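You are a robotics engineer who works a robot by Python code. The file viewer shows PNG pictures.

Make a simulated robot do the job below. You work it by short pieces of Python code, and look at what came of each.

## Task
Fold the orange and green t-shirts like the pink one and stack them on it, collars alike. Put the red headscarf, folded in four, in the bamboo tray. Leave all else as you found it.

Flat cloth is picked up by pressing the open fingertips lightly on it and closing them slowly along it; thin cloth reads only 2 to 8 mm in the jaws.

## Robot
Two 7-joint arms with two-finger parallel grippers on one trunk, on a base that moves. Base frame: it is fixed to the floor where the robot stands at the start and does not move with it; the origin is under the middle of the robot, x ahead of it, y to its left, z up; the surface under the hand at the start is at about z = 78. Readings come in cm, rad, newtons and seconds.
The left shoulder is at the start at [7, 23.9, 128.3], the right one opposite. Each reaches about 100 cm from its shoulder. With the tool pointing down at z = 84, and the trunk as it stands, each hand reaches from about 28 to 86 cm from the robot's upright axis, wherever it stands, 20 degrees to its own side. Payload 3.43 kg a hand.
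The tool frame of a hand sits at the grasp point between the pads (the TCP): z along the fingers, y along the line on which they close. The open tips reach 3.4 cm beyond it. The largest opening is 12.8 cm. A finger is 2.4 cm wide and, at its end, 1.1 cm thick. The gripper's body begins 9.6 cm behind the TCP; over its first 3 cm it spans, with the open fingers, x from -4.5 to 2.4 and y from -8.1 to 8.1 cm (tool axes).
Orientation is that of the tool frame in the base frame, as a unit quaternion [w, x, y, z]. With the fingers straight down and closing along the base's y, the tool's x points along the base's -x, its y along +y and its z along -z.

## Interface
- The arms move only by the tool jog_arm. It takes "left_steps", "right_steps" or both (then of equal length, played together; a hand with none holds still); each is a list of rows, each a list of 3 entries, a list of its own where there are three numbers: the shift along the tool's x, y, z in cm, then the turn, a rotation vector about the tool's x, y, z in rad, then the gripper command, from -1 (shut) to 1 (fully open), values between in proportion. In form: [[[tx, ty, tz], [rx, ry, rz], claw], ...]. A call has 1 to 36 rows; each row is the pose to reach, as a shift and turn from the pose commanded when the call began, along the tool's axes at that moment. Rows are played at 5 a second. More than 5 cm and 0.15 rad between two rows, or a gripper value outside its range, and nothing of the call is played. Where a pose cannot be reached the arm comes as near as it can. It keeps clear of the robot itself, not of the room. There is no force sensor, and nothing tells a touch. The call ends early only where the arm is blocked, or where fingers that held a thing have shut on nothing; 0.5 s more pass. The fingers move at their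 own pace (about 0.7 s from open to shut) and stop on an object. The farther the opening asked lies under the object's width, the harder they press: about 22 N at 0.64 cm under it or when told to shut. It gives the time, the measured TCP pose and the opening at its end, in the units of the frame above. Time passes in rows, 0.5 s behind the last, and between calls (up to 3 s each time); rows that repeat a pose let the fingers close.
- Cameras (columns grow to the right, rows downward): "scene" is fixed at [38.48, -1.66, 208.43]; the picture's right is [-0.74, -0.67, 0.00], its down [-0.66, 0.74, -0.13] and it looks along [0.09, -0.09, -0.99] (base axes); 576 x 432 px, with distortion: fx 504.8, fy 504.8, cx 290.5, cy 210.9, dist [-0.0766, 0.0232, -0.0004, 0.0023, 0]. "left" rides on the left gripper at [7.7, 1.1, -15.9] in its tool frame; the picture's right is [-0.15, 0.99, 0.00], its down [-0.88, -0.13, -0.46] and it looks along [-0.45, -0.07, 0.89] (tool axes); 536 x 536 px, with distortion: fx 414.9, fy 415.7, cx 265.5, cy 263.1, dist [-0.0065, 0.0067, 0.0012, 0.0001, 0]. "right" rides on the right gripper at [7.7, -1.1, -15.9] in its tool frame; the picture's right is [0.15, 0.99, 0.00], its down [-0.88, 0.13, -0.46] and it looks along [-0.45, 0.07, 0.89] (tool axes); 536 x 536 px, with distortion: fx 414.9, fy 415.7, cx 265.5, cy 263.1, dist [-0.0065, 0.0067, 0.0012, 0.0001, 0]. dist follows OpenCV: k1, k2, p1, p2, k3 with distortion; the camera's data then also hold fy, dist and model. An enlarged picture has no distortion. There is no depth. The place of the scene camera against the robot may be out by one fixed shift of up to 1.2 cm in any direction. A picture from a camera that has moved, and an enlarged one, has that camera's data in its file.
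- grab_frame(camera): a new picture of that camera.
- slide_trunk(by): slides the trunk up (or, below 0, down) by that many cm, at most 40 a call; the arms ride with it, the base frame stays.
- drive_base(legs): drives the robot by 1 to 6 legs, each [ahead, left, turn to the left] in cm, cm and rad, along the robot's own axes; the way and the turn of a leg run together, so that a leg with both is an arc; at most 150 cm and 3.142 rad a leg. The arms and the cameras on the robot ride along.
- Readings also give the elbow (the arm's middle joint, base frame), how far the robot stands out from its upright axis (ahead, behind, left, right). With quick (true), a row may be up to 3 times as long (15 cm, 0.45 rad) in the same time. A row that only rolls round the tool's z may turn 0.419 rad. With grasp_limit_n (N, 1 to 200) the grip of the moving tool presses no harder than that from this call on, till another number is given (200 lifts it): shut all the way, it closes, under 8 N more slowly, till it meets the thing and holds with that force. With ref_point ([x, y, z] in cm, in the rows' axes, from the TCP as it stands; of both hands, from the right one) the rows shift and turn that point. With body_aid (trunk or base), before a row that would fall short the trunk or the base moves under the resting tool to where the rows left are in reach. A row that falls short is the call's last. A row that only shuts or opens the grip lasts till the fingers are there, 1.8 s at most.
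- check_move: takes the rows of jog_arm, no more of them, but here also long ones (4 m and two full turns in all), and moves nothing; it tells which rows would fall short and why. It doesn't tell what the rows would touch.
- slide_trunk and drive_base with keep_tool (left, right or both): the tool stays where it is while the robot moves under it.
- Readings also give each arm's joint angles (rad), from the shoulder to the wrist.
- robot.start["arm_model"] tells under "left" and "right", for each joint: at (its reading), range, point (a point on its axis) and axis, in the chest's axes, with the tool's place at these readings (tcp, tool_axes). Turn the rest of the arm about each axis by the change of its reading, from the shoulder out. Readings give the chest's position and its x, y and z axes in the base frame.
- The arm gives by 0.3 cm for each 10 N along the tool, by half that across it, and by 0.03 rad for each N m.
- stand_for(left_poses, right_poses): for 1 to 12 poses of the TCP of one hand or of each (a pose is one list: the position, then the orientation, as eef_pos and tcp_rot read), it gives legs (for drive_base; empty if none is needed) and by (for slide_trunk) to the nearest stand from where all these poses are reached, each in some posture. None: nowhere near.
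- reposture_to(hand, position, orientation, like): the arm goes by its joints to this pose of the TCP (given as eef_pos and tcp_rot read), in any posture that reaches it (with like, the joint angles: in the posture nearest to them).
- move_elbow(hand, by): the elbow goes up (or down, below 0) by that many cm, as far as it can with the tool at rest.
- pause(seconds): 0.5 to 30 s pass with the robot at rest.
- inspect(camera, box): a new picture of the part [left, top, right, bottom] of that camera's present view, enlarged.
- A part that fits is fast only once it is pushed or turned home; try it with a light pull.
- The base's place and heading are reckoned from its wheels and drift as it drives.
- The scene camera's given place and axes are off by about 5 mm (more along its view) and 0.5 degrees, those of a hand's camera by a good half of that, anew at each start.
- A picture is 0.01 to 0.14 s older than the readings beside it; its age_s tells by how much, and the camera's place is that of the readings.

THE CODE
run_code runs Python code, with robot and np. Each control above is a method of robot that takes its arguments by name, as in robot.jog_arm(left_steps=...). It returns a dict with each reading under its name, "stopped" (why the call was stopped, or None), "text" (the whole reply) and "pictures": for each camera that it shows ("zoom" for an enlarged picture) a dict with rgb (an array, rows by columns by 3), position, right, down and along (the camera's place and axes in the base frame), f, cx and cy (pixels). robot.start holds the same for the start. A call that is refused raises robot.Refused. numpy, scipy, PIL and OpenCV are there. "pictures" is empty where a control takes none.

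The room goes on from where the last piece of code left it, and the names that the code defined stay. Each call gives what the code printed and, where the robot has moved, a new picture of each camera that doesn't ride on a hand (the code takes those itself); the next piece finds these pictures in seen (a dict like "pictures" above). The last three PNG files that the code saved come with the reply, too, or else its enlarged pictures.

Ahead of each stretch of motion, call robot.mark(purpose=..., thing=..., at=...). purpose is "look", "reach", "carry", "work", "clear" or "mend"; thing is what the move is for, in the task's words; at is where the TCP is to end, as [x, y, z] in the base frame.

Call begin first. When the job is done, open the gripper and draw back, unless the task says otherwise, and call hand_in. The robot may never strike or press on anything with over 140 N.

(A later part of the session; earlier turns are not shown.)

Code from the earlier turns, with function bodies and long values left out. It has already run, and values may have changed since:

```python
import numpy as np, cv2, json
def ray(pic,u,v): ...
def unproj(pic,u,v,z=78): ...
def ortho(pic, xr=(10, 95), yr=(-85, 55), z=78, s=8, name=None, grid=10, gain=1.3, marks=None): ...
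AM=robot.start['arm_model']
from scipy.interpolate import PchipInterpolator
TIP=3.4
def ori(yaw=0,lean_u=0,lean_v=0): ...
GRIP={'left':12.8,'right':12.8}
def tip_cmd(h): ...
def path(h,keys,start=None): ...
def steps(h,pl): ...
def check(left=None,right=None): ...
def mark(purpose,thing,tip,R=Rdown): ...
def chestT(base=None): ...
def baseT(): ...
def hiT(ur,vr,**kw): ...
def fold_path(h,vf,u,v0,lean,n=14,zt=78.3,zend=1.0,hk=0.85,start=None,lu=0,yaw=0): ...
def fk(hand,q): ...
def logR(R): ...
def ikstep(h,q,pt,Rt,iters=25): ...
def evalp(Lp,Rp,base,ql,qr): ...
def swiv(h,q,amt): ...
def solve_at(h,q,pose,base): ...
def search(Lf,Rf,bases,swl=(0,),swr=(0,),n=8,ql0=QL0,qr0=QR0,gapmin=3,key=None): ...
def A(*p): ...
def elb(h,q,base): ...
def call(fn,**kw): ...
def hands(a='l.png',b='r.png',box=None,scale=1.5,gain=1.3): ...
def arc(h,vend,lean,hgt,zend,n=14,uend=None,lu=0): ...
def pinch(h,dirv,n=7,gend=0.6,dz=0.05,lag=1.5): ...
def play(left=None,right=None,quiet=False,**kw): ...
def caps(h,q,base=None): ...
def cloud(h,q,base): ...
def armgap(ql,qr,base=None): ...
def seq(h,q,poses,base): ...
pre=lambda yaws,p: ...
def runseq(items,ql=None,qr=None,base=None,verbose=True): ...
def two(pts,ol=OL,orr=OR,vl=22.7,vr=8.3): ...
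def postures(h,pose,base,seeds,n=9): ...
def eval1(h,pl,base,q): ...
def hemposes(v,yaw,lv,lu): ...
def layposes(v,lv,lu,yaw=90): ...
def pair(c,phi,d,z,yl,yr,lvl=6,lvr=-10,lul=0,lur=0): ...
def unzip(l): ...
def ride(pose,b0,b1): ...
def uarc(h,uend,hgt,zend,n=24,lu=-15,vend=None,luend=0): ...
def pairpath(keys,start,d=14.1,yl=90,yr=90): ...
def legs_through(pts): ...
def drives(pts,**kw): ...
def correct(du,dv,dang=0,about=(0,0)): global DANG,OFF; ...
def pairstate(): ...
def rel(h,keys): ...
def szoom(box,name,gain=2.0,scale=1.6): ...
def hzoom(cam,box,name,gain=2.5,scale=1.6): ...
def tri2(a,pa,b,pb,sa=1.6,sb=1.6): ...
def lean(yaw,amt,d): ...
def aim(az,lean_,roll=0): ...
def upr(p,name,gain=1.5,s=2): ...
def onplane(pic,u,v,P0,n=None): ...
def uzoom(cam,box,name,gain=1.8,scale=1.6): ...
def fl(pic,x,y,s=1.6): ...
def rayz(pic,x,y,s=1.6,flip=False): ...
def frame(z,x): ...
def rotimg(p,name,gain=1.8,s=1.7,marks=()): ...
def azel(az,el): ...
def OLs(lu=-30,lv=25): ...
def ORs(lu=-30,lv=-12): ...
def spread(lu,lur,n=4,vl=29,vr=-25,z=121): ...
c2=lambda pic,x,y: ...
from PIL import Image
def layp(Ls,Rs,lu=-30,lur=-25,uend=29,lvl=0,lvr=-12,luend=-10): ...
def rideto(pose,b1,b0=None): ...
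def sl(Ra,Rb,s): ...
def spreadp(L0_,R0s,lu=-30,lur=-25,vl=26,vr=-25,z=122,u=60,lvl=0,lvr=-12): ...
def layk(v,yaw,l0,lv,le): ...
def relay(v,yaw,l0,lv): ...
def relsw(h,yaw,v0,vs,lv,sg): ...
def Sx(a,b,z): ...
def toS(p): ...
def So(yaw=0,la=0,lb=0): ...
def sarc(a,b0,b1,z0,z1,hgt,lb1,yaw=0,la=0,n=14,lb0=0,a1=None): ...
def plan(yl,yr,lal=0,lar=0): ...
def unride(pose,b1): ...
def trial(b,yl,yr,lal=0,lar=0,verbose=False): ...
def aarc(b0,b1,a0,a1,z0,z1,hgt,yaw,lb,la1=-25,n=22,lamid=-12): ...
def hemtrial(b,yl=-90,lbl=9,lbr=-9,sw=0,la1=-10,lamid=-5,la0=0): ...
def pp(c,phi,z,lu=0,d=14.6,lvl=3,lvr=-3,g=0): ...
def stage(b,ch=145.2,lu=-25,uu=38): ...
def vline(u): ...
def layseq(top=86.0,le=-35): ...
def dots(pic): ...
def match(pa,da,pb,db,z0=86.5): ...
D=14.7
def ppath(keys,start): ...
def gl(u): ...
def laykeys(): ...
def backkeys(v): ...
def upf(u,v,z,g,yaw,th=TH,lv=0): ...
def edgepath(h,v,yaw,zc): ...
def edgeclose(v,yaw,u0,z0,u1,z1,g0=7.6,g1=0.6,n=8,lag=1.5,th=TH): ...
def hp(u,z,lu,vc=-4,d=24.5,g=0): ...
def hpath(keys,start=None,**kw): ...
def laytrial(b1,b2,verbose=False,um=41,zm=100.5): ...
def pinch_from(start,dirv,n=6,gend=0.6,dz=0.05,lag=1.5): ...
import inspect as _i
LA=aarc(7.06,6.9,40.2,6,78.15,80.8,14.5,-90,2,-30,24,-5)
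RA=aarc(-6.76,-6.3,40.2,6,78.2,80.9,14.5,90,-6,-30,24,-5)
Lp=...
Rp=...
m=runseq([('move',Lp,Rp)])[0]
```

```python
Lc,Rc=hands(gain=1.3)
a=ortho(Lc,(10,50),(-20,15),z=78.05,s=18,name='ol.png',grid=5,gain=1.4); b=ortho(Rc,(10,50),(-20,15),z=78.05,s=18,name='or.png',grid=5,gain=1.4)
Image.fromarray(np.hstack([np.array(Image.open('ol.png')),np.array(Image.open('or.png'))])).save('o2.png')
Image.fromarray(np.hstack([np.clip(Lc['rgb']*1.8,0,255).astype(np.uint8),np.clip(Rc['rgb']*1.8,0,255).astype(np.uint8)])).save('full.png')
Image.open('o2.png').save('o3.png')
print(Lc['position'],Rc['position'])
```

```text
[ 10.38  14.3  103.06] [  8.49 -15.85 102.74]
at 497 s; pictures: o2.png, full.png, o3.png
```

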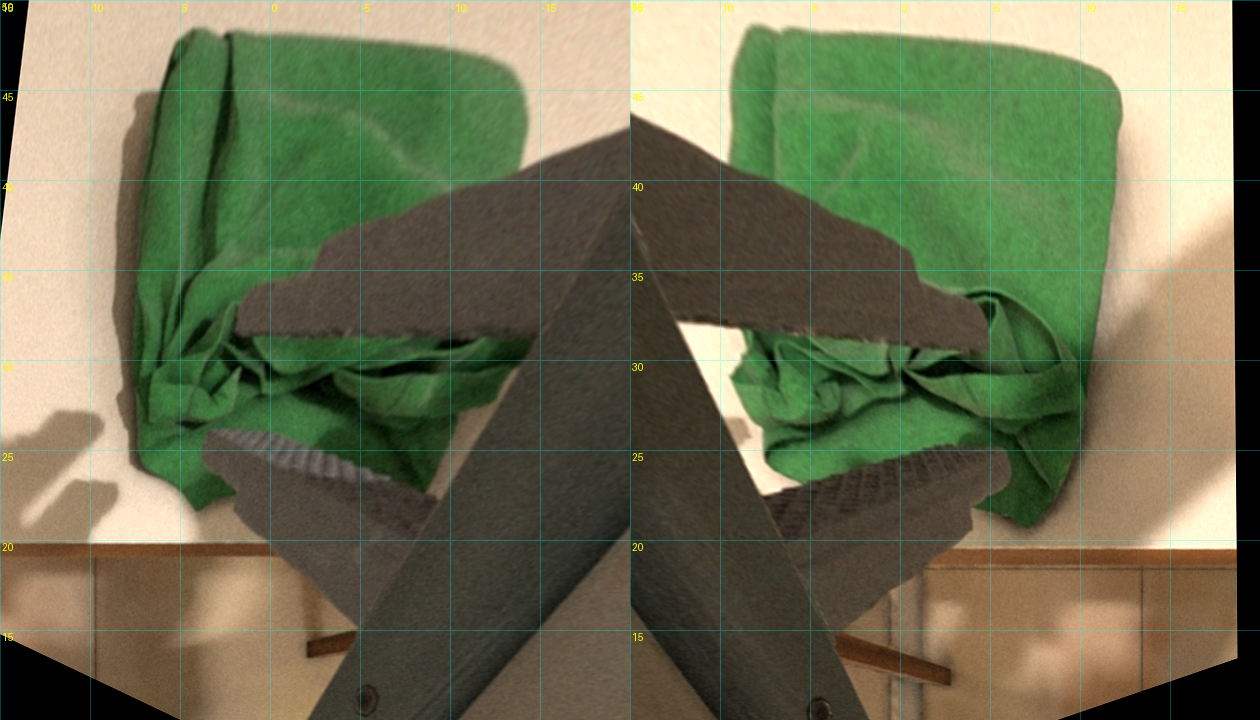

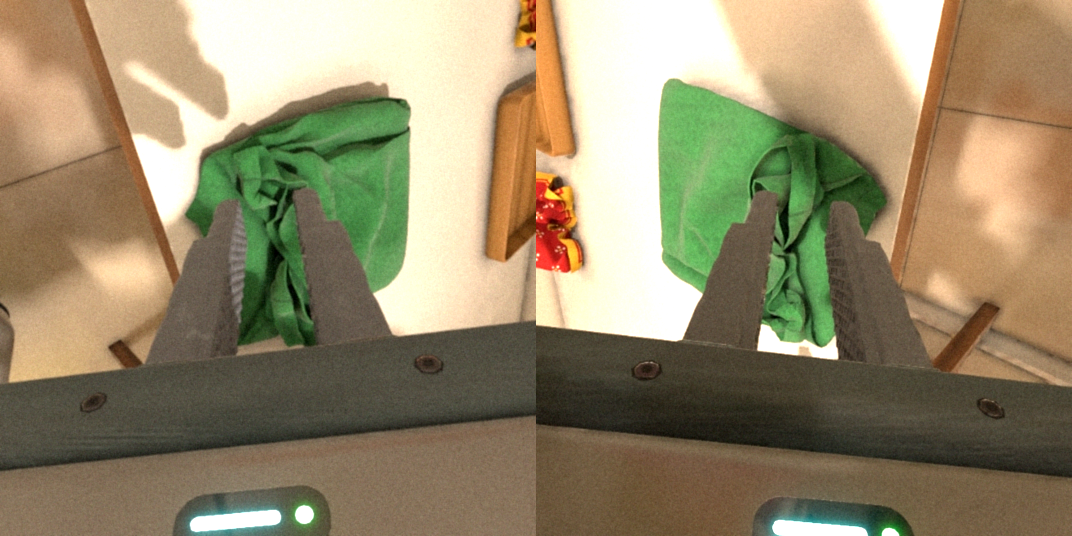

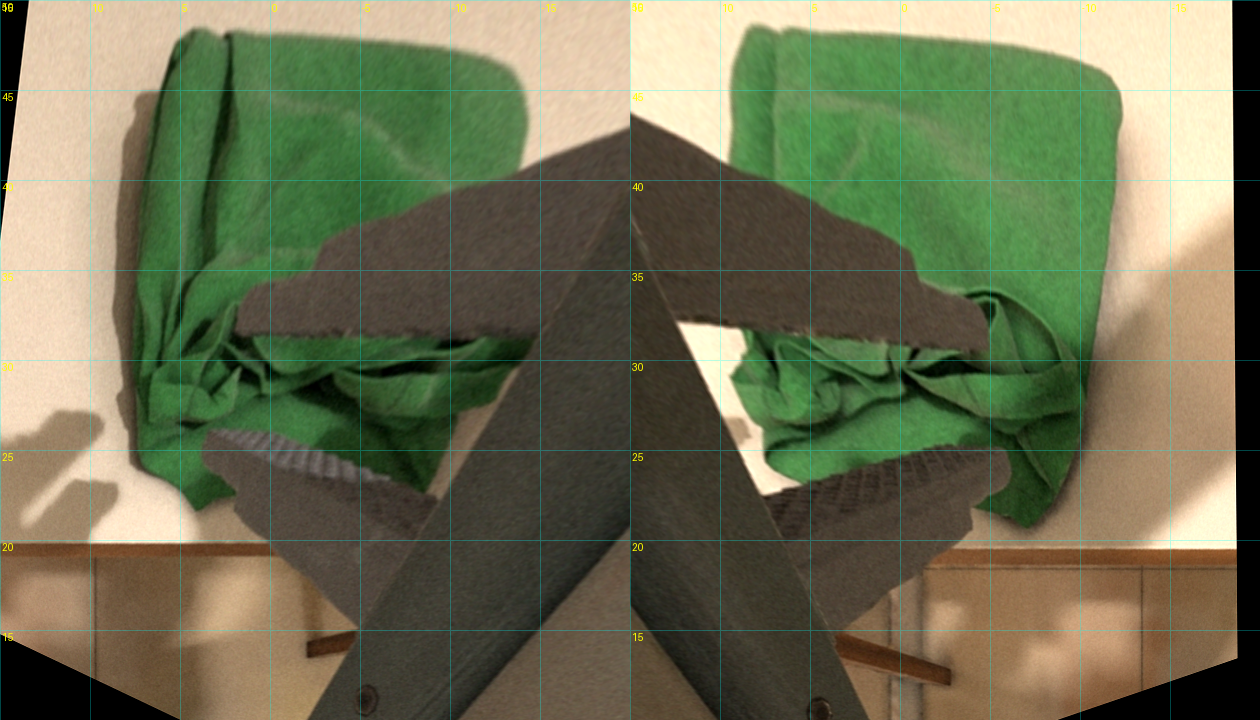

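```python
correct(-0.35,0)
VL,VR=4.9,-8.7
def upath(v,yaw,keys,start):
    # keys: (n,u,z,th,g) of the upper finger's inner tip edge
    ts=np.cumsum([0]+[k[0] for k in keys]); X=np.array([start]+[k[1:] for k in keys],float)
    Y=PchipInterpolator(ts,X)(np.arange(1,ts[-1]+1))
    return [upf(y[0],v,y[1],y[3],yaw,y[2]) for y in Y]
def lowtip(ps): 
    p,R,g=ps; y=R[:,1]*np.sign(R[0,1]); return p-y*g/2
def seqs(v,yaw,u0,e):
    pre=(u0+1.2,87.5,26,12.4)
    s2=upath(v,yaw,[(4,u0+0.9,82.5,33,12.4),(4,u0,78.6,41,12.4)],pre)
    s3=upath(v,yaw,[(5,e+5.0,78.6,55,10.2),(5,e+2.0,78.6,64,6.4),(4,e+0.3,78.7,66,3.0),(3,e-0.3,78.9,66,0.8)],(u0,78.6,41,12.4))
    return upf(pre[0],v,pre[1],pre[3],yaw,pre[2]),s2,s3
preL,L2,L3=seqs(VL,-90,28.2,19.45); preR,R2,R3=seqs(VR,90,27.5,19.15)
print(np.array([lowtip(x) for x in [preL]+L2+L3])[:,[0,2]].round(1).T)
L1=path('left',[(8,)+preL]);R1=path('right',[(8,)+preR])
L4=path('left',[(8,A(27,VL,88),ori(-90,-52,0),0),(10,A(36,VL,104),ori(-90,-30,0),0)],start=L3[-1])
R4=path('right',[(8,A(27,VR,88),ori(90,-52,0),0),(10,A(36,VR,104),ori(90,-30,0),0)],start=R3[-1])
res=[]
for bu in (-22.7,-30,-36,-41):
  for hd in (0,13,22):
    for cz in (140,128):
      for bv in (-20,-24):
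        m,ql,qr=runseq([('base',(bu,bv,hd,cz)),('move',L1+L2+L3,R1+R2+R3)],verbose=False)
        m2,_,_=evalp(L4,R4,(bu,bv,hd,cz),ql,qr)
        res.append((bu,bv,hd,cz,m,m2))
for r in res:
    if r[4]['err']<0.1 and r[4]['ev']<38.5: print(r)
```

```text
[[18.3 18.4 18.5 18.6 18.7 18.8 18.8 18.8 18.8 18.7 18.7 18.6 18.6 18.6 18.6 18.6 18.7 18.7 18.6 18.6 18.5 18.5 18.5 18.6 18.7 18.8]
 [82.1 80.4 78.8 77.2 75.7 74.3 73.  71.7 70.5 70.2 70.  70.  70.1 70.2 70.5 71.  71.5 72.2 72.8 73.6 74.4 75.2 76.  76.7 77.4 78.2]]
(-22.7, -20, 0, 140, {'ev': 37.8, 'err': 0.055, 'gap': 3.6, 'q4': 1.34}, {'ev': 31.4, 'err': 0.021, 'gap': 3.6, 'q4': 1.48})
(-22.7, -24, 0, 140, {'ev': 37.1, 'err': 0.043, 'gap': 3.6, 'q4': 1.23}, {'ev': 32.7, 'err': 0.003, 'gap': 3.6, 'q4': 1.37})
(-22.7, -20, 13, 140, {'ev': 36.9, 'err': 0.026, 'gap': 3.6, 'q4': 1.43}, {'ev': 33.9, 'err': 0.208, 'gap': 3.6, 'q4': 1.56})
(-22.7, -24, 13, 140, {'ev': 36.5, 'err': 0.05, 'gap': 3.4, 'q4': 1.31}, {'ev': 32.7, 'err': 0.224, 'gap': 3.6, 'q4': 1.47})
(-30, -20, 0, 140, {'ev': 37.2, 'err': 0.003, 'gap': 3.6, 'q4': 1.25}, {'ev': 34.4, 'err': 0.0, 'gap': 3.6, 'q4': 1.4})
(-30, -24, 0, 140, {'ev': 36.6, 'err': 0.003, 'gap': 3.6, 'q4': 1.13}, {'ev': 33.0, 'err': 0.003, 'gap': 3.6, 'q4': 1.29})
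(-30, -20, 13, 140, {'ev': 36.4, 'err': 0.003, 'gap': 3.6, 'q4': 1.37}, {'ev': 32.0, 'err': 0.003, 'gap': 3.6, 'q4': 1.51})
(-30, -24, 13, 140, {'ev': 36.1, 'err': 0.053, 'gap': 3.4, 'q4': 1.27}, {'ev': 30.6, 'err': 0.039, 'gap': 3.5, 'q4': 1.39})
(-36, -20, 0, 140, {'ev': 36.7, 'err': 0.003, 'gap': 3.6, 'q4': 1.14}, {'ev': 32.6, 'err': 0.0, 'gap': 3.6, 'q4': 1.3})
(-36, -24, 0, 140, {'ev': 36.3, 'err': 0.003, 'gap': 3.6, 'q4': 1.02}, {'ev': 31.1, 'err': 0.003, 'gap': 3.6, 'q4': 1.18})
(-36, -20, 0, 128, {'ev': 37.6, 'err': 0.039, 'gap': 3.6, 'q4': 1.56}, {'ev': 34.7, 'err': 0.012, 'gap': 3.6, 'q4': 1.41})
(-36, -24, 0, 128, {'ev': 36.9, 'err': 0.003, 'gap': 3.6, 'q4': 1.45}, {'ev': 33.8, 'err': 0.003, 'gap': 3.6, 'q4': 1.3})
(-36, -20, 13, 140, {'ev': 36.1, 'err': 0.003, 'gap': 3.6, 'q4': 1.29}, {'ev': 30.0, 'err': 0.003, 'gap': 3.6, 'q4': 1.44})
(-36, -24, 13, 140, {'ev': 35.8, 'err': 0.003, 'gap': 3.6, 'q4': 1.18}, {'ev': 28.5, 'err': 0.003, 'gap': 3.6, 'q4': 1.34})
(-36, -20, 22, 140, {'ev': 35.7, 'err': 0.05, 'gap': 3.5, 'q4': 1.37}, {'ev': 27.8, 'err': 0.03, 'gap': 3.6, 'q4': 1.41})
(-36, -24, 22, 140, {'ev': 35.4, 'err': 0.015, 'gap': 3.5, 'q4': 1.29}, {'ev': 26.3, 'err': 0.003, 'gap': 3.6, 'q4': 1.4})
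(-41, -20, 0, 140, {'ev': 36.4, 'err': 0.003, 'gap': 3.6, 'q4': 1.02}, {'ev': 30.9, 'err': 0.0, 'gap': 3.6, 'q4': 1.14})
(-41, -24, 0, 140, {'ev': 36.0, 'err': 0.052, 'gap': 3.6, 'q4': 0.91}, {'ev': 29.2, 'err': 0.002, 'gap': 3.6, 'q4': 1.01})
(-41, -20, 0, 128, {'ev': 37.1, 'err': 0.003, 'gap': 3.6, 'q4': 1.42}, {'ev': 33.9, 'err': 0.003, 'gap': 3.6, 'q4': 1.2})
(-41, -24, 0, 128, {'ev': 36.7, 'err': 0.003, 'gap': 3.6, 'q4': 1.32}, {'ev': 32.3, 'err': 0.003, 'gap': 3.6, 'q4': 1.08})
(-41, -20, 13, 140, {'ev': 35.8, 'err': 0.003, 'gap': 3.6, 'q4': 1.21}, {'ev': 28.0, 'err': 0.003, 'gap': 3.6, 'q4': 1.36})
(-41, -24, 13, 140, {'ev': 35.5, 'err': 0.003, 'gap': 3.6, 'q4': 1.09}, {'ev': 26.4, 'err': 0.003, 'gap': 3.6, 'q4': 1.25})
(-41, -20, 13, 128, {'ev': 36.5, 'err': 0.037, 'gap': 3.6, 'q4': 1.61}, {'ev': 31.3, 'err': 0.003, 'gap': 3.6, 'q4': 1.42})
(-41, -24, 13, 128, {'ev': 36.1, 'err': 0.003, 'gap': 3.6, 'q4': 1.51}, {'ev': 29.7, 'err': 0.003, 'gap': 3.6, 'q4': 1.37})
(-41, -20, 22, 140, {'ev': 35.4, 'err': 0.003, 'gap': 3.6, 'q4': 1.19}, {'ev': 25.6, 'err': 0.003, 'gap': 3.6, 'q4': 1.16})
(-41, -24, 22, 140, {'ev': 35.1, 'err': 0.003, 'gap': 3.6, 'q4': 1.18}, {'ev': 24.0, 'err': 0.003, 'gap': 3.6, 'q4': 1.15})
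(-41, -24, 22, 128, {'ev': 35.7, 'err': 0.092, 'gap': 3.6, 'q4': 1.53}, {'ev': 27.6, 'err': 0.06, 'gap': 3.6, 'q4': 1.22})
at 497 s; pictures: none, as the robot has not moved
```

```python
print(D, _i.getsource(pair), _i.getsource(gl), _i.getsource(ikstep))
D=13.6
b0=baseT()+(140.1,)
m,ql0,qr0=runseq([('move',L1+L2+L3,R1+R2+R3)],verbose=True)
for keys in ([(8,24,88,-55),(10,30,104,-35)],[(8,27,88,-48),(10,36,104,-22)],[(8,26,88,-45),(10,32,104,-15)],[(8,29,88,-52),(10,42,104,-30)]):
    L4=path('left',[(k[0],A(k[1],VL,k[2]),ori(-90,k[3],0),0) for k in keys],start=L3[-1])
    R4=path('right',[(k[0],A(k[1],VR,k[2]),ori(90,k[3],0),0) for k in keys],start=R3[-1])
    m,ql,qr=evalp(L4,R4,b0,ql0,qr0); print(keys,m,ql.round(2),qr.round(2))
check(L1+L2+L3,R1+R2+R3)
```

```text
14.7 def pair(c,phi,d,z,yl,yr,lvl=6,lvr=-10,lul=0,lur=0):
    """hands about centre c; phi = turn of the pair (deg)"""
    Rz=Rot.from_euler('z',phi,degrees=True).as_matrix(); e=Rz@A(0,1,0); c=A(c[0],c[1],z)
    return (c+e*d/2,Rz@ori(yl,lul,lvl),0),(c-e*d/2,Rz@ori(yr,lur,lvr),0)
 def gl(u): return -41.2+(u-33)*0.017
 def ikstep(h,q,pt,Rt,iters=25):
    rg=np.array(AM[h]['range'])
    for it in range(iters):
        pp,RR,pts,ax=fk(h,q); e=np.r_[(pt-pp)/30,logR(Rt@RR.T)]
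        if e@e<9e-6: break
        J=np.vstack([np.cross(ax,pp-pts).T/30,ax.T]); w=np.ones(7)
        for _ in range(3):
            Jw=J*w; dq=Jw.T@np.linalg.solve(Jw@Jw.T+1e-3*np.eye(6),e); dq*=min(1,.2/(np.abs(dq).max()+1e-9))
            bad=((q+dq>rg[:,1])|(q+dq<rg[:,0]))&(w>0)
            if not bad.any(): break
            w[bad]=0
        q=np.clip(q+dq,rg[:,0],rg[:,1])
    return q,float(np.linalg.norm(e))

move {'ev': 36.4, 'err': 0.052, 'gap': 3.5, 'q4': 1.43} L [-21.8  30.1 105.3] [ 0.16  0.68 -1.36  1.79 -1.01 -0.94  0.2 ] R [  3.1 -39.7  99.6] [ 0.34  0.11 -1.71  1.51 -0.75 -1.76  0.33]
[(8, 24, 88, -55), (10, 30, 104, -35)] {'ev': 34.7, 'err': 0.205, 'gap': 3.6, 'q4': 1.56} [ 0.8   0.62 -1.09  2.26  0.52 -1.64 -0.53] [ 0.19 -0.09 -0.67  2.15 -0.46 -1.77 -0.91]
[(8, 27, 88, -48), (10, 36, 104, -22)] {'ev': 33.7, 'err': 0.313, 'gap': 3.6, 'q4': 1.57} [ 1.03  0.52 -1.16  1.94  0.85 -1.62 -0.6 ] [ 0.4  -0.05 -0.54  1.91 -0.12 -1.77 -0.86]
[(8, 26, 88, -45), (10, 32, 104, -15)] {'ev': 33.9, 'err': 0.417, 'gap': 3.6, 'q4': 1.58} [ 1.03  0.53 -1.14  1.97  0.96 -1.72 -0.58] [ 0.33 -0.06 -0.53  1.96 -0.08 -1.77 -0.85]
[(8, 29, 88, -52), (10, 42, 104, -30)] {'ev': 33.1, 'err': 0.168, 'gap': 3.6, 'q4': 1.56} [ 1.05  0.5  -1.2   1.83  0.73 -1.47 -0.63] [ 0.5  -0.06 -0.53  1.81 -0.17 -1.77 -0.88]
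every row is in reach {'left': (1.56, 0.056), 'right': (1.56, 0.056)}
at 497 s; pictures: scene
```

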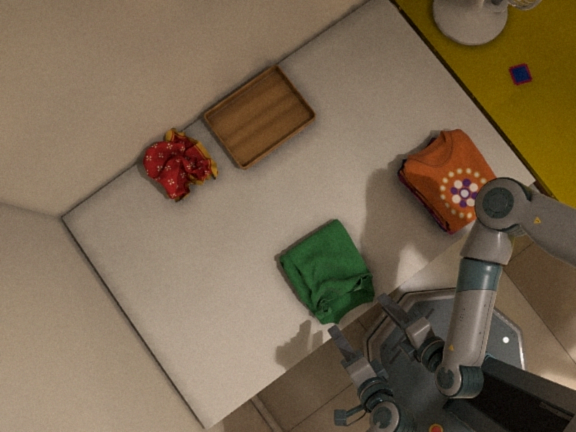

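```python
print(np.array(AM['left']['range']).round(2).T, np.array(AM['right']['range']).round(2).T)
def ik2(h,q,pt,Rt,nsteps=3):
    """IK step, then drift in the null space away from the wrist limit when near it"""
    rg=np.array(AM[h]['range'])
    q,e=ikstep(h,q,pt,Rt)
    for k in range(nsteps):
        mg=np.minimum(q-rg[:,0],rg[:,1]-q)
        if mg.min()>0.15 and e<0.005: break
        best=None
        for sgn in (1,-1):
            pp_,RR,pts,ax=fk(h,q); J=np.vstack([np.cross(ax,pp_-pts).T/30,ax.T]); n=np.linalg.svd(J)[2][-1]*sgn
            q2,e2=ikstep(h,np.clip(q+0.06*n,rg[:,0],rg[:,1]),pt,Rt)
            m2=np.minimum(q2-rg[:,0],rg[:,1]-q2); c=np.sum(np.clip(0.15-m2,0,9)**2)+3*e2
            if best is None or c<best[0]: best=(c,q2,e2)
        c0=np.sum(np.clip(0.15-mg,0,9)**2)+3*e
        if best[0]<c0-1e-5: q,e=best[1],best[2]
        else: break
    return q,e
def lay(lu_end,u0=19.5,lu0=-20):
    return ppath([(5,22.5,gl(22.5),100.5,1,lu0+0.3*(lu_end-lu0)),(5,29.5,gl(29.5),95.5,1,lu0+0.6*(lu_end-lu0)),(6,37.2,gl(37.2),86.3,1,lu_end),(5,44,gl(44),87.5,1,lu_end)],(u0,gl(u0),104,1,lu0))
def bestq(h,pose,b,n=12):
    c,C=chestT(b); p,R,_=pose; out=[]
    q0=np.array([1.0,0.5,-1.4,1.6,0.8,-1.3,-0.6]) if h=='left' else np.array([1.2,0.4,-1.7,1.6,0.9,-1.2,0.2])
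    q,e=ikstep(h,q0,C.T@(p-TIP*R[:,2]-c),C.T@R,iters=80)
    for amt in (-0.6,-0.3,0,0.3,0.6,0.9):
        q2=swiv(h,q,amt) if amt else q
        q2,e=ikstep(h,q2,C.T@(p-TIP*R[:,2]-c),C.T@R,iters=60)
        if e<0.01: out.append(q2)
    return out
for b in [(-15,-15,-32,145),(-25,-20,-20,145),(-20,-22,-25,145),(-12,-22,-25,145),(-25,-22,-35,145),(-30,-22,-15,145)]:
    for lu in (0,15,25):
        Ly,Ry=lay(lu); row=[]
        for h,pl in (('left',Ly),('right',Ry)):
            bs=None
            for q in bestq(h,pl[0],b):
                E,err,q4,qs=eval1(h,pl,b,q)
                sc=(round(err,2),round(float(np.array(qs)[:,5].min()),2),E[0].round(0),E[-1].round(0))
                if bs is None or (sc[0],-sc[1])<(bs[0],-bs[1]): bs=sc
            row.append(bs)
        print(b,lu,row)
```

```text
[[-0.91 -0.16 -2.33  0.27 -2.62 -1.77 -2.76]
 [ 2.73  2.33  2.33  2.27  2.62  1.77  2.76]] [[-0.91 -0.16 -2.33  0.27 -2.62 -1.77 -2.76]
 [ 2.73  2.33  2.33  2.27  2.62  1.77  2.76]]
(-15, -15, -32, 145) 0 [(0.0, -1.22, array([ 36., -26., 151.]), array([ 44.,  -9., 138.])), None]
(-15, -15, -32, 145) 15 [(0.0, -1.22, array([ 36., -25., 150.]), array([ 44.,  -7., 135.])), None]
(-15, -15, -32, 145) 25 [(0.0, -1.21, array([ 36., -25., 150.]), array([ 43.,  -8., 132.])), (0.26, -1.58, array([  1., -75., 149.]), array([ 15., -51., 128.]))]
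(-25, -20, -20, 145) 0 [(0.0, -1.26, array([ 30., -12., 147.]), array([ 30.,  -8., 133.])), (0.03, -1.08, array([  2., -76., 149.]), array([ 12., -50., 129.]))]
(-25, -20, -20, 145) 15 [(0.0, -1.28, array([ 30., -12., 147.]), array([ 25., -16., 128.])), (0.21, -1.31, array([  3., -75., 150.]), array([ 13., -49., 129.]))]
(-25, -20, -20, 145) 25 [(0.11, -1.39, array([ 30., -12., 147.]), array([ 26., -16., 128.])), (0.34, -1.39, array([  3., -75., 150.]), array([ 13., -51., 130.]))]
(-20, -22, -25, 145) 0 [None, (0.0, -1.02, array([  6., -76., 149.]), array([ 15., -56., 131.]))]
(-20, -22, -25, 145) 15 [None, (0.15, -1.38, array([  3., -80., 142.]), array([ 14., -53., 128.]))]
(-20, -22, -25, 145) 25 [None, (0.27, -1.5, array([  0., -81., 137.]), array([ 14., -53., 127.]))]
(-12, -22, -25, 145) 0 [None, None]
(-12, -22, -25, 145) 15 [None, None]
(-12, -22, -25, 145) 25 [None, None]
(-25, -22, -35, 145) 0 [None, (0.33, -1.25, array([ -2., -75., 148.]), array([  3., -58., 126.]))]
(-25, -22, -35, 145) 15 [None, (0.46, -1.45, array([ -8., -77., 132.]), array([  4., -59., 128.]))]
(-25, -22, -35, 145) 25 [None, (0.58, -1.54, array([-10., -76., 127.]), array([  3., -59., 127.]))]
(-30, -22, -15, 145) 0 [(0.0, -1.26, array([ 25.,  -7., 145.]), array([ 20., -14., 129.])), (0.1, -1.06, array([  2., -75., 150.]), array([ 10., -51., 130.]))]
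(-30, -22, -15, 145) 15 [(0.15, -1.26, array([ 25.,  -7., 145.]), array([ 20., -15., 130.])), (0.28, -1.28, array([  2., -75., 150.]), array([ 11., -51., 131.]))]
(-30, -22, -15, 145) 25 [(0.25, -1.39, array([ 25.,  -6., 145.]), array([ 20., -15., 130.])), (0.4, -1.39, array([  2., -75., 150.]), array([ 10., -51., 131.]))]
at 497 s; pictures: none, as the robot has not moved
```

```python
def lay(lu_end,u0=20.5,lu0=-5,z0=103):
    return ppath([(5,23.5,gl(23),99.5,1,lu0+0.3*(lu_end-lu0)),(5,30,gl(30),95,1,lu0+0.65*(lu_end-lu0)),(6,37.2,gl(37.2),86.3,1,lu_end),(5,43,gl(43),87.5,1,lu_end-3)],(u0,gl(u0),z0,1,lu0))
out=[]
import itertools,time
t0=time.time()
for b in itertools.product((-20,-14,-8),(-22,-15),(-30,-20,-10),(145,138)):
    for lu0 in (-5,8):
        Ly,Ry=lay(22,lu0=lu0); row=[]
        for h,pl in (('right',Ry),('left',Ly)):
            bs=None
            for q in bestq(h,pl[0],b):
                E,err,q4,qs=eval1(h,pl[::2],b,q); qs=np.array(qs)
                sc=(round(err,2),round(float(qs[:,5].min()),2),round(float(qs[:,3].min()),2),round(float(qs[:,3].max()),2),E[0].round(0),E[-1].round(0))
                if bs is None or (sc[0],-sc[1])<(bs[0],-bs[1]): bs=sc
            row.append(bs)
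            if bs is None or bs[0]>0.05: break
        if len(row)==2 and row[1] is not None and row[1][0]<=0.05: print(b,lu0,row)
print(time.time()-t0)
```

```text
(-20, -22, -20, 138) -5 [(0.04, -1.53, 0.33, 2.17, array([  6., -79., 139.]), array([ 19., -51., 125.])), (0.0, -1.23, 1.04, 2.21, array([ 37.,  -7., 142.]), array([ 36.,  -7., 128.]))]
(-20, -22, -20, 138) 8 [(0.04, -1.53, 0.34, 1.98, array([  8., -77., 139.]), array([ 19., -51., 125.])), (0.0, -1.28, 1.04, 2.09, array([ 37.,  -3., 137.]), array([ 35.,  -6., 126.]))]
(-20, -22, -10, 145) -5 [(0.01, -1.38, 0.33, 2.23, array([ 13., -77., 148.]), array([ 22., -51., 128.])), (0.0, -1.35, 0.32, 2.02, array([ 33.,  -4., 140.]), array([ 26., -16., 127.]))]
(-20, -22, -10, 145) 8 [(0.01, -1.38, 0.33, 2.05, array([ 14., -75., 149.]), array([ 22., -51., 128.])), (0.0, -1.36, 0.33, 1.89, array([ 33.,  -2., 139.]), array([ 26., -16., 127.]))]
(-20, -22, -10, 138) 8 [(0.0, -1.35, 0.71, 2.12, array([ 13., -75., 148.]), array([ 23., -57., 129.])), (0.0, -1.35, 0.73, 1.95, array([ 33.,  -2., 139.]), array([ 30.,  -9., 126.]))]
(-20, -15, -10, 138) -5 [(0.0, -1.38, 0.65, 2.26, array([  5., -75., 146.]), array([ 22., -53., 128.])), (0.04, -1.46, 0.51, 1.89, array([ 32.,  -3., 135.]), array([ 27.,  -9., 123.]))]
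(-20, -15, -10, 138) 8 [(0.0, -1.38, 0.65, 2.08, array([  8., -73., 147.]), array([ 22., -53., 128.])), (0.04, -1.45, 0.51, 1.77, array([ 33.,  -0., 134.]), array([ 27.,  -9., 123.]))]
(-14, -22, -20, 145) 8 [(0.0, -1.31, 0.58, 2.1, array([ 16., -74., 150.]), array([ 23., -55., 130.])), (0.0, -1.22, 1.15, 2.15, array([ 42.,  -5., 137.]), array([ 40.,  -5., 129.]))]
(-14, -22, -20, 138) 8 [(0.0, -1.31, 0.85, 2.17, array([ 14., -75., 149.]), array([ 24., -59., 130.])), (0.0, -1.21, 1.3, 2.21, array([ 43.,  -6., 137.]), array([ 42.,  -3., 127.]))]
(-14, -22, -10, 145) 8 [(0.0, -1.19, 0.94, 2.23, array([ 19., -77., 148.]), array([ 27., -60., 133.])), (0.0, -1.24, 0.9, 2.02, array([ 39.,  -3., 137.]), array([ 35.,  -7., 128.]))]
(-14, -15, -30, 138) -5 [(0.03, -1.62, 0.46, 2.18, array([ -1., -77., 130.]), array([ 18., -50., 123.])), (0.0, -1.2, 1.32, 2.24, array([ 43., -14., 143.]), array([ 45.,  -4., 129.]))]
(-14, -15, -30, 138) 8 [(0.03, -1.62, 0.47, 2.0, array([  3., -75., 135.]), array([ 18., -50., 123.])), (0.0, -1.21, 1.32, 2.16, array([ 45.,  -7., 137.]), array([ 45.,  -3., 127.]))]
(-14, -15, -20, 145) -5 [(0.0, -1.34, 0.5, 2.24, array([  8., -75., 148.]), array([ 23., -50., 130.])), (0.0, -1.21, 0.93, 2.06, array([ 40., -10., 142.]), array([ 39.,  -6., 129.]))]
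(-14, -15, -20, 145) 8 [(0.0, -1.34, 0.5, 2.07, array([ 11., -72., 150.]), array([ 23., -50., 130.])), (0.0, -1.21, 0.93, 1.97, array([ 41.,  -5., 137.]), array([ 38.,  -5., 128.]))]
(-14, -15, -20, 138) 8 [(0.0, -1.33, 0.81, 2.14, array([  9., -73., 148.]), array([ 23., -55., 130.])), (0.0, -1.24, 1.11, 2.03, array([ 42.,  -5., 137.]), array([ 41.,  -3., 126.]))]
(-14, -15, -10, 145) 8 [(0.0, -1.21, 0.89, 2.2, array([ 13., -75., 148.]), array([ 26., -57., 133.])), (0.01, -1.37, 0.58, 1.84, array([ 38.,  -3., 137.]), array([ 31.,  -8., 126.]))]
(-14, -15, -10, 138) 8 [(0.0, -1.25, 1.08, 2.27, array([ 11., -75., 145.]), array([ 26., -60., 132.])), (0.0, -1.3, 0.84, 1.9, array([ 38.,  -4., 139.]), array([ 35.,  -6., 125.]))]
(-8, -15, -30, 145) 8 [(0.0, -1.29, 0.69, 2.12, array([ 12., -72., 150.]), array([ 24., -53., 131.])), (0.0, -1.25, 1.38, 2.18, array([ 49., -11., 136.]), array([ 49.,  -3., 129.]))]
(-8, -15, -30, 138) 8 [(0.0, -1.29, 0.92, 2.18, array([ 10., -72., 150.]), array([ 24., -57., 131.])), (0.0, -1.21, 1.52, 2.25, array([ 50., -12., 137.]), array([ 51.,  -2., 127.]))]
(-8, -15, -20, 145) 8 [(0.0, -1.19, 1.0, 2.24, array([ 14., -75., 148.]), array([ 27., -59., 133.])), (0.0, -1.19, 1.19, 2.06, array([ 46.,  -8., 138.]), array([ 45.,  -4., 129.]))]
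4.856362819671631
at 497 s; pictures: none, as the robot has not moved
```

```python
B1=(-14,-17,-18,140.1)
st=(20.5,gl(20.5),105.5,1,6)
sL,sR=pp(st[:2],st[3],st[2],st[4],d=D)
uL,uR=unride(sL,B1),unride(sR,B1); print(uL[0],uR[0])
def lift(keys,h,v,yaw,last,end=None,n=12):
    K=[(k[0],A(k[1],v+k[4],k[2]),ori(yaw,k[3],0),0) for k in keys]
    if end: K.append((n,)+end)
    return path(h,K,start=last)
keys=[(7,26,87,-55,0),(7,33,98,-40,-2)]
L4=lift(keys,'left',VL,-90,L3[-1],uL,14); R4=lift(keys,'right',VR,90,R3[-1],uR,14)
for amt in (0,0.3,0.6,0.9):
    print('amt',amt)
    runseq([('sw','right',amt),('move',L1+L2+L3,R1+R2+R3),('move',L4[:14],R4[:14]),('move',L4[14:],R4[14:])])
check(L1+L2+L3+L4[:14],R1+R2+R3+R4[:14])
check(L1+L2+L3+L4,R1+R2+R3+R4)
```

```text
[ 15.73 -16.82 105.5 ] [ 23.07 -28.27 105.5 ]
amt 0
sw {'ev': 36.8, 'err': 0.001, 'gap': 4.6, 'q4': 1.98} L [-12.2  37.  113.3] [ 0.56  0.81 -1.44  2.23 -0.01 -1.22 -0.32] R [ 22.2 -34.5 113.7] [ 0.93  0.09 -1.96  1.99  0.26 -1.93  0.71]
move {'ev': 36.4, 'err': 0.052, 'gap': 3.5, 'q4': 1.43} L [-21.8  30.1 105.3] [ 0.16  0.68 -1.36  1.79 -1.01 -0.94  0.2 ] R [  3.1 -39.7  99.6] [ 0.34  0.11 -1.71  1.51 -0.75 -1.76  0.33]
move {'ev': 33.4, 'err': 0.003, 'gap': 3.6, 'q4': 1.56} L [ -0.9  32.1 114.4] [ 0.78  0.59 -1.25  2.13  0.31 -1.44 -0.46] R [ -1.7 -32.3  99.3] [ 0.2  -0.11 -0.63  2.05 -0.5  -1.77 -0.92]
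move {'ev': 31.3, 'err': 0.76, 'gap': 4.1, 'q4': 2.06} L [ 15.1  18.5 123.5] [ 1.15  0.17 -1.38  2.09  1.32 -1.76  0.61] R [-12.2 -36.5  97.6] [-0.08 -0.11 -0.09  2.27 -0.15 -1.77 -1.91]
amt 0.3
sw {'ev': 36.8, 'err': 0.001, 'gap': 4.6, 'q4': 1.98} L [-12.2  37.  113.3] [ 0.56  0.81 -1.44  2.23 -0.01 -1.22 -0.32] R [ 22.2 -34.5 113.7] [ 0.93  0.09 -1.96  1.99  0.26 -1.93  0.71]
move {'ev': 36.4, 'err': 0.052, 'gap': 3.5, 'q4': 1.43} L [-21.8  30.1 105.3] [ 0.16  0.68 -1.36  1.79 -1.01 -0.94  0.2 ] R [  3.1 -39.7  99.6] [ 0.34  0.11 -1.71  1.51 -0.75 -1.76  0.33]
move {'ev': 33.4, 'err': 0.003, 'gap': 3.6, 'q4': 1.56} L [ -0.9  32.1 114.4] [ 0.78  0.59 -1.25  2.13  0.31 -1.44 -0.46] R [ -1.7 -32.3  99.3] [ 0.2  -0.11 -0.63  2.05 -0.5  -1.77 -0.92]
move {'ev': 31.3, 'err': 0.76, 'gap': 4.1, 'q4': 2.06} L [ 15.1  18.5 123.5] [ 1.15  0.17 -1.38  2.09  1.32 -1.76  0.61] R [-12.2 -36.5  97.6] [-0.08 -0.11 -0.09  2.27 -0.15 -1.77 -1.91]
amt 0.6
sw {'ev': 36.8, 'err': 0.001, 'gap': 4.6, 'q4': 1.98} L [-12.2  37.  113.3] [ 0.56  0.81 -1.44  2.23 -0.01 -1.22 -0.32] R [ 22.2 -34.5 113.7] [ 0.93  0.09 -1.96  1.99  0.26 -1.93  0.71]
move {'ev': 36.4, 'err': 0.052, 'gap': 3.5, 'q4': 1.43} L [-21.8  30.1 105.3] [ 0.16  0.68 -1.36  1.79 -1.01 -0.94  0.2 ] R [  3.1 -39.7  99.6] [ 0.34  0.11 -1.71  1.51 -0.75 -1.76  0.33]
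move {'ev': 33.4, 'err': 0.003, 'gap': 3.6, 'q4': 1.56} L [ -0.9  32.1 114.4] [ 0.78  0.59 -1.25  2.13  0.31 -1.44 -0.46] R [ -1.7 -32.3  99.3] [ 0.2  -0.11 -0.63  2.05 -0.5  -1.77 -0.92]
move {'ev': 31.3, 'err': 0.76, 'gap': 4.1, 'q4': 2.06} L [ 15.1  18.5 123.5] [ 1.15  0.17 -1.38  2.09  1.32 -1.76  0.61] R [-12.2 -36.5  97.6] [-0.08 -0.11 -0.09  2.27 -0.15 -1.77 -1.91]
amt 0.9
sw {'ev': 36.8, 'err': 0.001, 'gap': 4.6, 'q4': 1.98} L [-12.2  37.  113.3] [ 0.56  0.81 -1.44  2.23 -0.01 -1.22 -0.32] R [ 22.2 -34.5 113.7] [ 0.93  0.09 -1.96  1.99  0.26 -1.93  0.71]
move {'ev': 36.4, 'err': 0.052, 'gap': 3.5, 'q4': 1.43} L [-21.8  30.1 105.3] [ 0.16  0.68 -1.36  1.79 -1.01 -0.94  0.2 ] R [  3.1 -39.7  99.6] [ 0.34  0.11 -1.71  1.51 -0.75 -1.76  0.33]
move {'ev': 33.4, 'err': 0.003, 'gap': 3.6, 'q4': 1.56} L [ -0.9  32.1 114.4] [ 0.78  0.59 -1.25  2.13  0.31 -1.44 -0.46] R [ -1.7 -32.3  99.3] [ 0.2  -0.11 -0.63  2.05 -0.5  -1.77 -0.92]
move {'ev': 31.3, 'err': 0.76, 'gap': 4.1, 'q4': 2.06} L [ 15.1  18.5 123.5] [ 1.15  0.17 -1.38  2.09  1.32 -1.76  0.61] R [-12.2 -36.5  97.6] [-0.08 -0.11 -0.09  2.27 -0.15 -1.77 -1.91]
every row is in reach {'left': (2.39, 0.056), 'right': (2.39, 0.056)}
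every row is in reach {'left': (3.17, 0.069), 'right': (2.39, 0.071)}
at 497 s; pictures: scene
```

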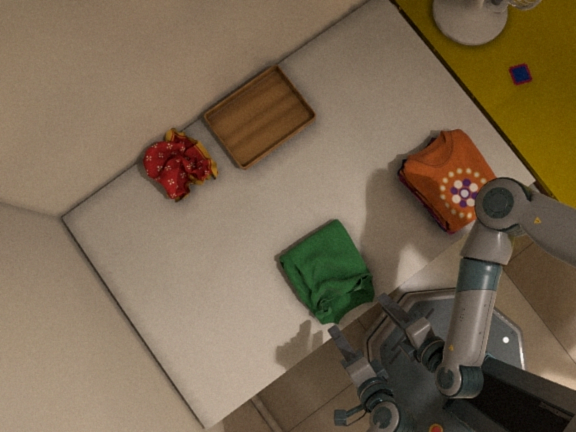

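```python
L1=path('left',[(6,)+preL]);R1=path('right',[(6,)+preR])
print(steps('left',L1+L2),steps('right',R1+R2))
print(np.array([lowtip(x) for x in L1+L2])[:,[0,2]].round(1).T, np.array([lowtip(x) for x in R1+R2])[:,[0,2]].round(1).T)
mark('reach','green t-shirt',L3[-1][0],L3[-1][1])
play(L1+L2,R1+R2); hands(gain=1.3); hiT((10,55),(-25,20),s=18,name='cur.png',gain=1.5)
```

```text
(1.56, 0.042) (1.56, 0.042)
[[19.8 19.5 19.3 19.  18.6 18.3 18.4 18.5 18.6 18.7 18.8 18.8 18.8 18.8]
 [85.8 84.9 84.1 83.4 82.7 82.1 80.4 78.8 77.2 75.7 74.3 73.  71.7 70.5]] [[18.9 18.7 18.4 18.2 17.9 17.6 17.7 17.8 17.9 18.  18.1 18.1 18.1 18.1]
 [85.8 84.9 84.1 83.4 82.7 82.1 80.4 78.8 77.2 75.7 74.3 73.  71.7 70.5]]
t 500.5 stopped None base [-25.67, -14.75, 0.021] chest z 140.2
left tip [23.5   4.88 74.79] err [-0.02 -0.02  0.25] rot err 0.01 open 12.45 elbow [-11.7  31.1 107.6] q [0.431, 0.648, -1.443, 1.827, -0.222, -1.009, -0.195]
right tip [22.76 -8.61 74.68] err [-0.06  0.09  0.15] rot err 0.006 open 12.5 elbow [ 19.4 -35.6 109.5] q [0.81, 0.091, -2.063, 1.623, 0.12, -1.632, 0.672]
at 501 s; pictures: scene, hands.png, cur.png
```

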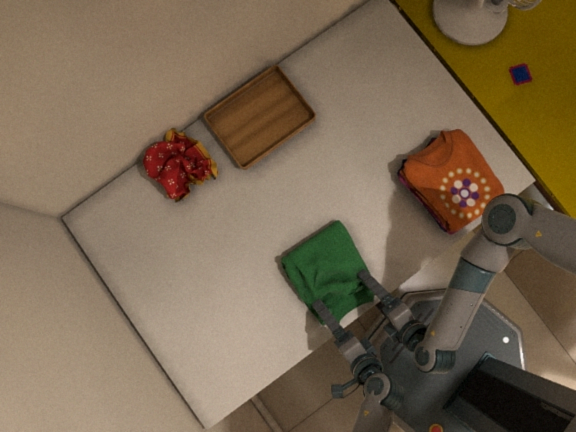

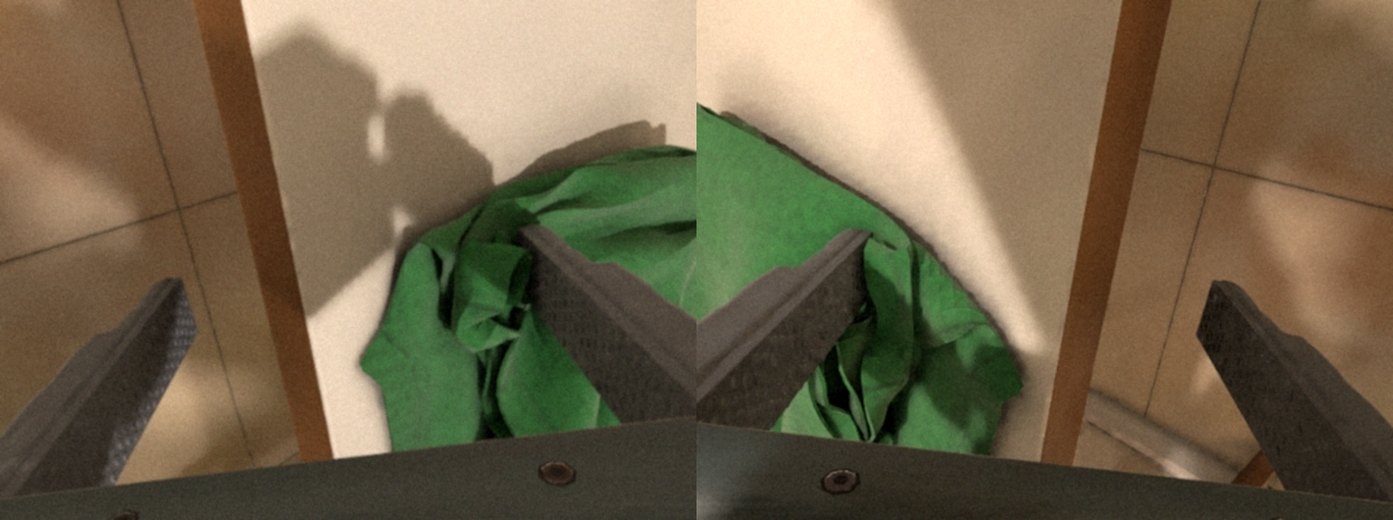

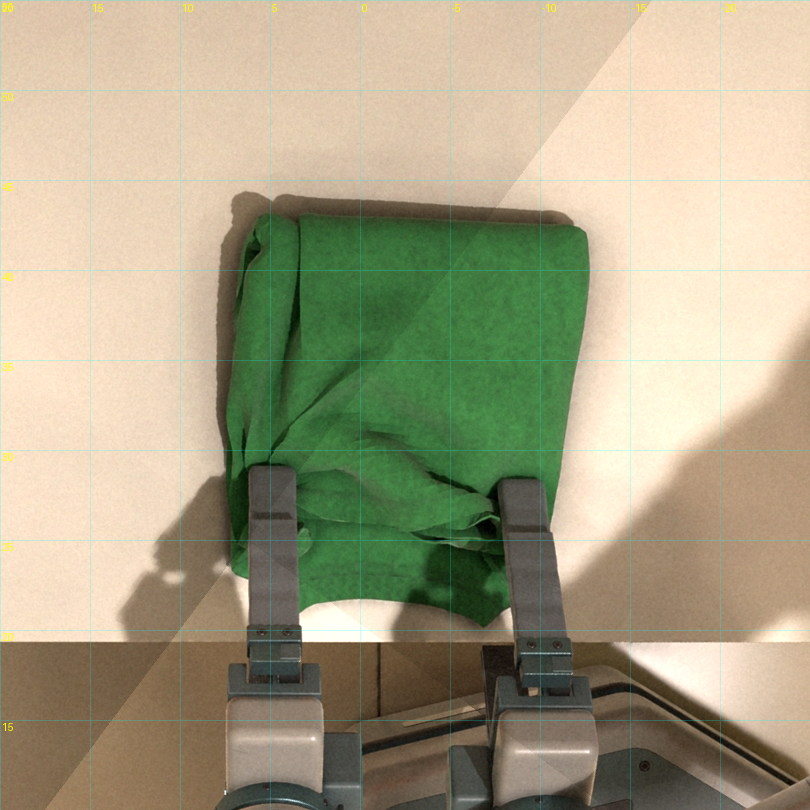

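```python
def slide(v,yaw,u0,e,z):
    return upath(v,yaw,[(5,e+5.0,z,55,10.2),(5,e+2.0,z,64,6.4),(4,e+0.3,z+0.15,66,3.0),(3,e-0.3,78.9,66,0.8)],(u0,78.6,41,12.4))
L3=slide(VL,-90,28.2,19.45,78.55); R3=slide(VR,90,27.5,19.15,78.45)
play(L3[:9],R3[:9]); hands(gain=1.5); hiT((10,55),(-25,20),s=18,name='cur.png',gain=1.5)
```

```text
t 502.9 stopped None base [-25.67, -14.75, 0.023] chest z 140.12
left tip [20.33  4.85 75.62] err [-0.   -0.05  0.28] rot err 0.011 open 7.29 elbow [-19.8  29.5 104.9] q [0.185, 0.653, -1.384, 1.726, -0.977, -0.916, 0.218]
right tip [20.01 -8.6  75.41] err [-0.02  0.1   0.18] rot err 0.008 open 7.29 elbow [ 12.  -33.2 104.3] q [0.62, -0.007, -2.143, 1.431, -0.274, -1.876, 0.712]
at 503 s; pictures: scene, hands.png, cur.png
```

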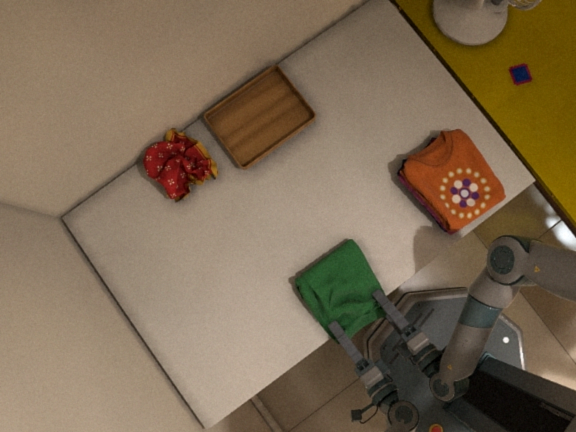

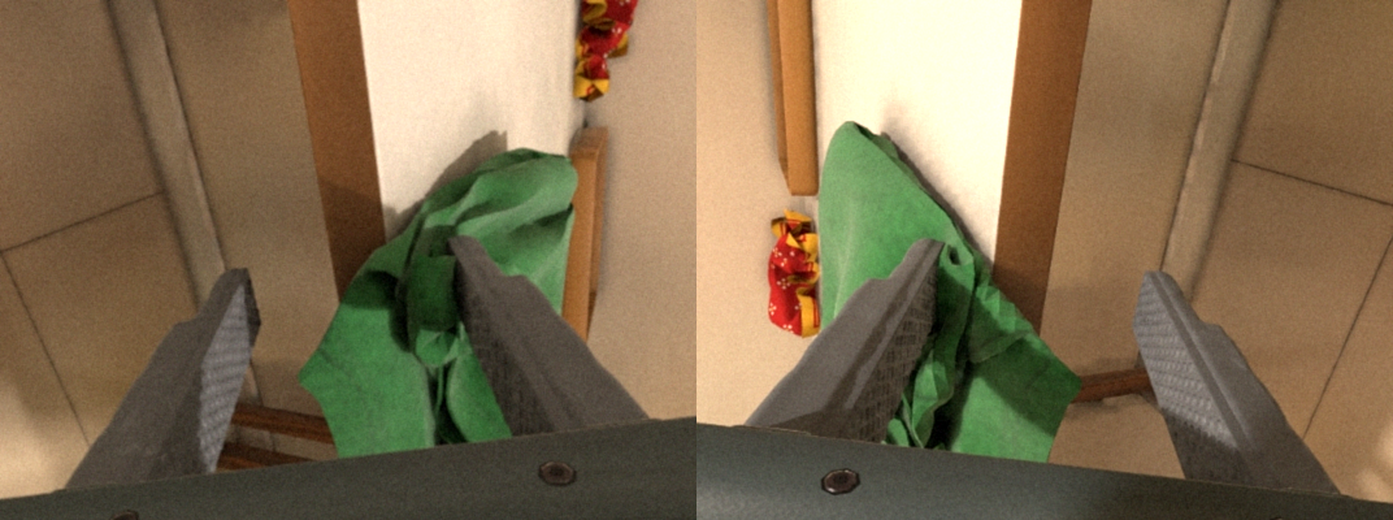

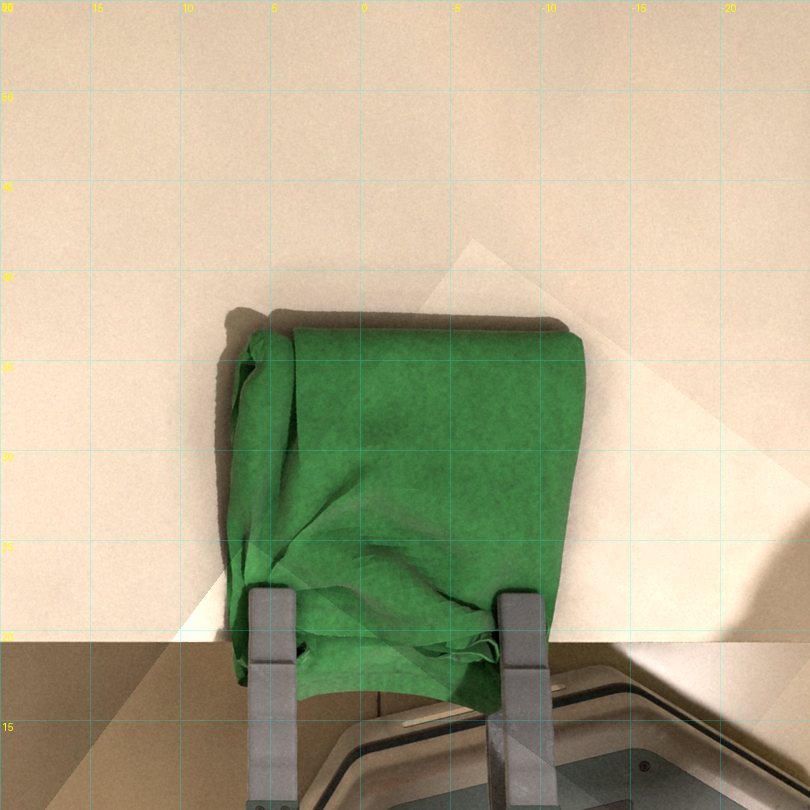

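```python
def state_up(h,v):
    p,R=tip_cmd(h); g=GRIP[h]; y=R[:,1]*np.sign(R[0,1]); q=p+y*g/2
    return (q[0],q[2],np.degrees(np.arcsin(y[2])),g)
sLu,sRu=state_up('left',VL),state_up('right',VR); print(sLu,sRu)
def fin(v,yaw,s,e,z):
    pl=upath(v,yaw,[(4,s[0]-0.2,z,77,4.6),(4,e+0.0,z+0.05,77,4.0),(4,e-0.7,78.8,75,0.9)],s)
    pl=[(p,R,g) for p,R,g in pl]; p,R,_=pl[-1]
    return pl+[(p,R,0)]*3
L3b=fin(VL,-90,sLu,19.45,78.55); R3b=fin(VR,90,sRu,19.15,78.45)
for pl,e in ((L3b,19.45),(R3b,19.15)):
    T=np.array([lowtip(x) for x in pl[:12]]); th=np.array([np.degrees(np.arcsin(abs(x[1][2,1]))) for x in pl[:12]])
    print(T[:,0].round(1),T[:,2].round(1),'pad z at edge',(T[:,2]+np.clip(T[:,0]-e,0,9)/np.tan(np.radians(th))).round(1))
check(L3b,R3b); print(runseq([('move',L3b,R3b)])[0])
Lc,Rc=hands(gain=1.5)
for pic,px in ((Lc,[(357/1.3,5/1.3),(383/1.3,225/1.3),(291/1.3,5/1.3),(328/1.3,230/1.3)]),(Rc,[((1021-696.8)/1.3,5/1.3),((997-696.8)/1.3,240/1.3),((1091-696.8)/1.3,5/1.3),((1055-696.8)/1.3,250/1.3)])):
    tops=[unproj(pic,x,y,78.05) for x,y in px[:2]]; print(np.round(tops,2))
    for x,y in px[2:]:
        r=ray(pic,x,y); r=r[1] if isinstance(r,tuple) else r; o=pic['position']; print((o+r*(tops[0][0]-o[0])/r[0]).round(2))
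```

```text
(np.float64(21.971771394374624), np.float64(78.54999999999997), np.float64(62.92400932656698), np.float64(7.220682268326419)) (np.float64(21.677146722458613), np.float64(78.44999999999997), np.float64(62.92400932656698), np.float64(7.220682268326419))
[19.6 20.2 20.6 20.7 20.4 19.7 19.  18.6 18.4 18.3 18.3 18.5] [72.7 73.2 73.7 74.1 74.3 74.4 74.5 74.7 75.1 75.9 76.8 77.9] pad z at edge [72.7 73.5 74.  74.4 74.5 74.4 74.5 74.7 75.1 75.9 76.8 77.9]
[19.3 20.  20.3 20.4 20.1 19.4 18.7 18.3 18.1 18.  18.  18.2] [72.6 73.1 73.6 74.  74.2 74.3 74.4 74.6 75.1 75.8 76.8 77.9] pad z at edge [72.6 73.4 73.9 74.3 74.4 74.3 74.4 74.6 75.1 75.8 76.8 77.9]
every row is in reach {'left': (0.74, 0.09), 'right': (0.74, 0.09)}
move {'ev': 28.5, 'err': 0.003, 'gap': 3.6, 'q4': 1.21} L [-22.6  28.5 104.2] [ 0.12  0.64 -1.37  1.66 -1.31 -0.98  0.43] R [  0.6 -38.6  98.9] [ 0.29  0.07 -1.72  1.35 -0.93 -1.76  0.39]
{'ev': 28.5, 'err': 0.003, 'gap': 3.6, 'q4': 1.21}
[[19.46 14.02 78.05]
 [19.43  7.82 78.05]]
[19.46 14.37 75.97]
[19.46  7.66 75.94]
[[ 19.14 -17.84  78.05]
 [ 19.03 -11.19  78.05]]
[ 19.14 -18.21  75.84]
[ 19.14 -10.78  75.74]
at 503 s; pictures: scene, hands.png
```

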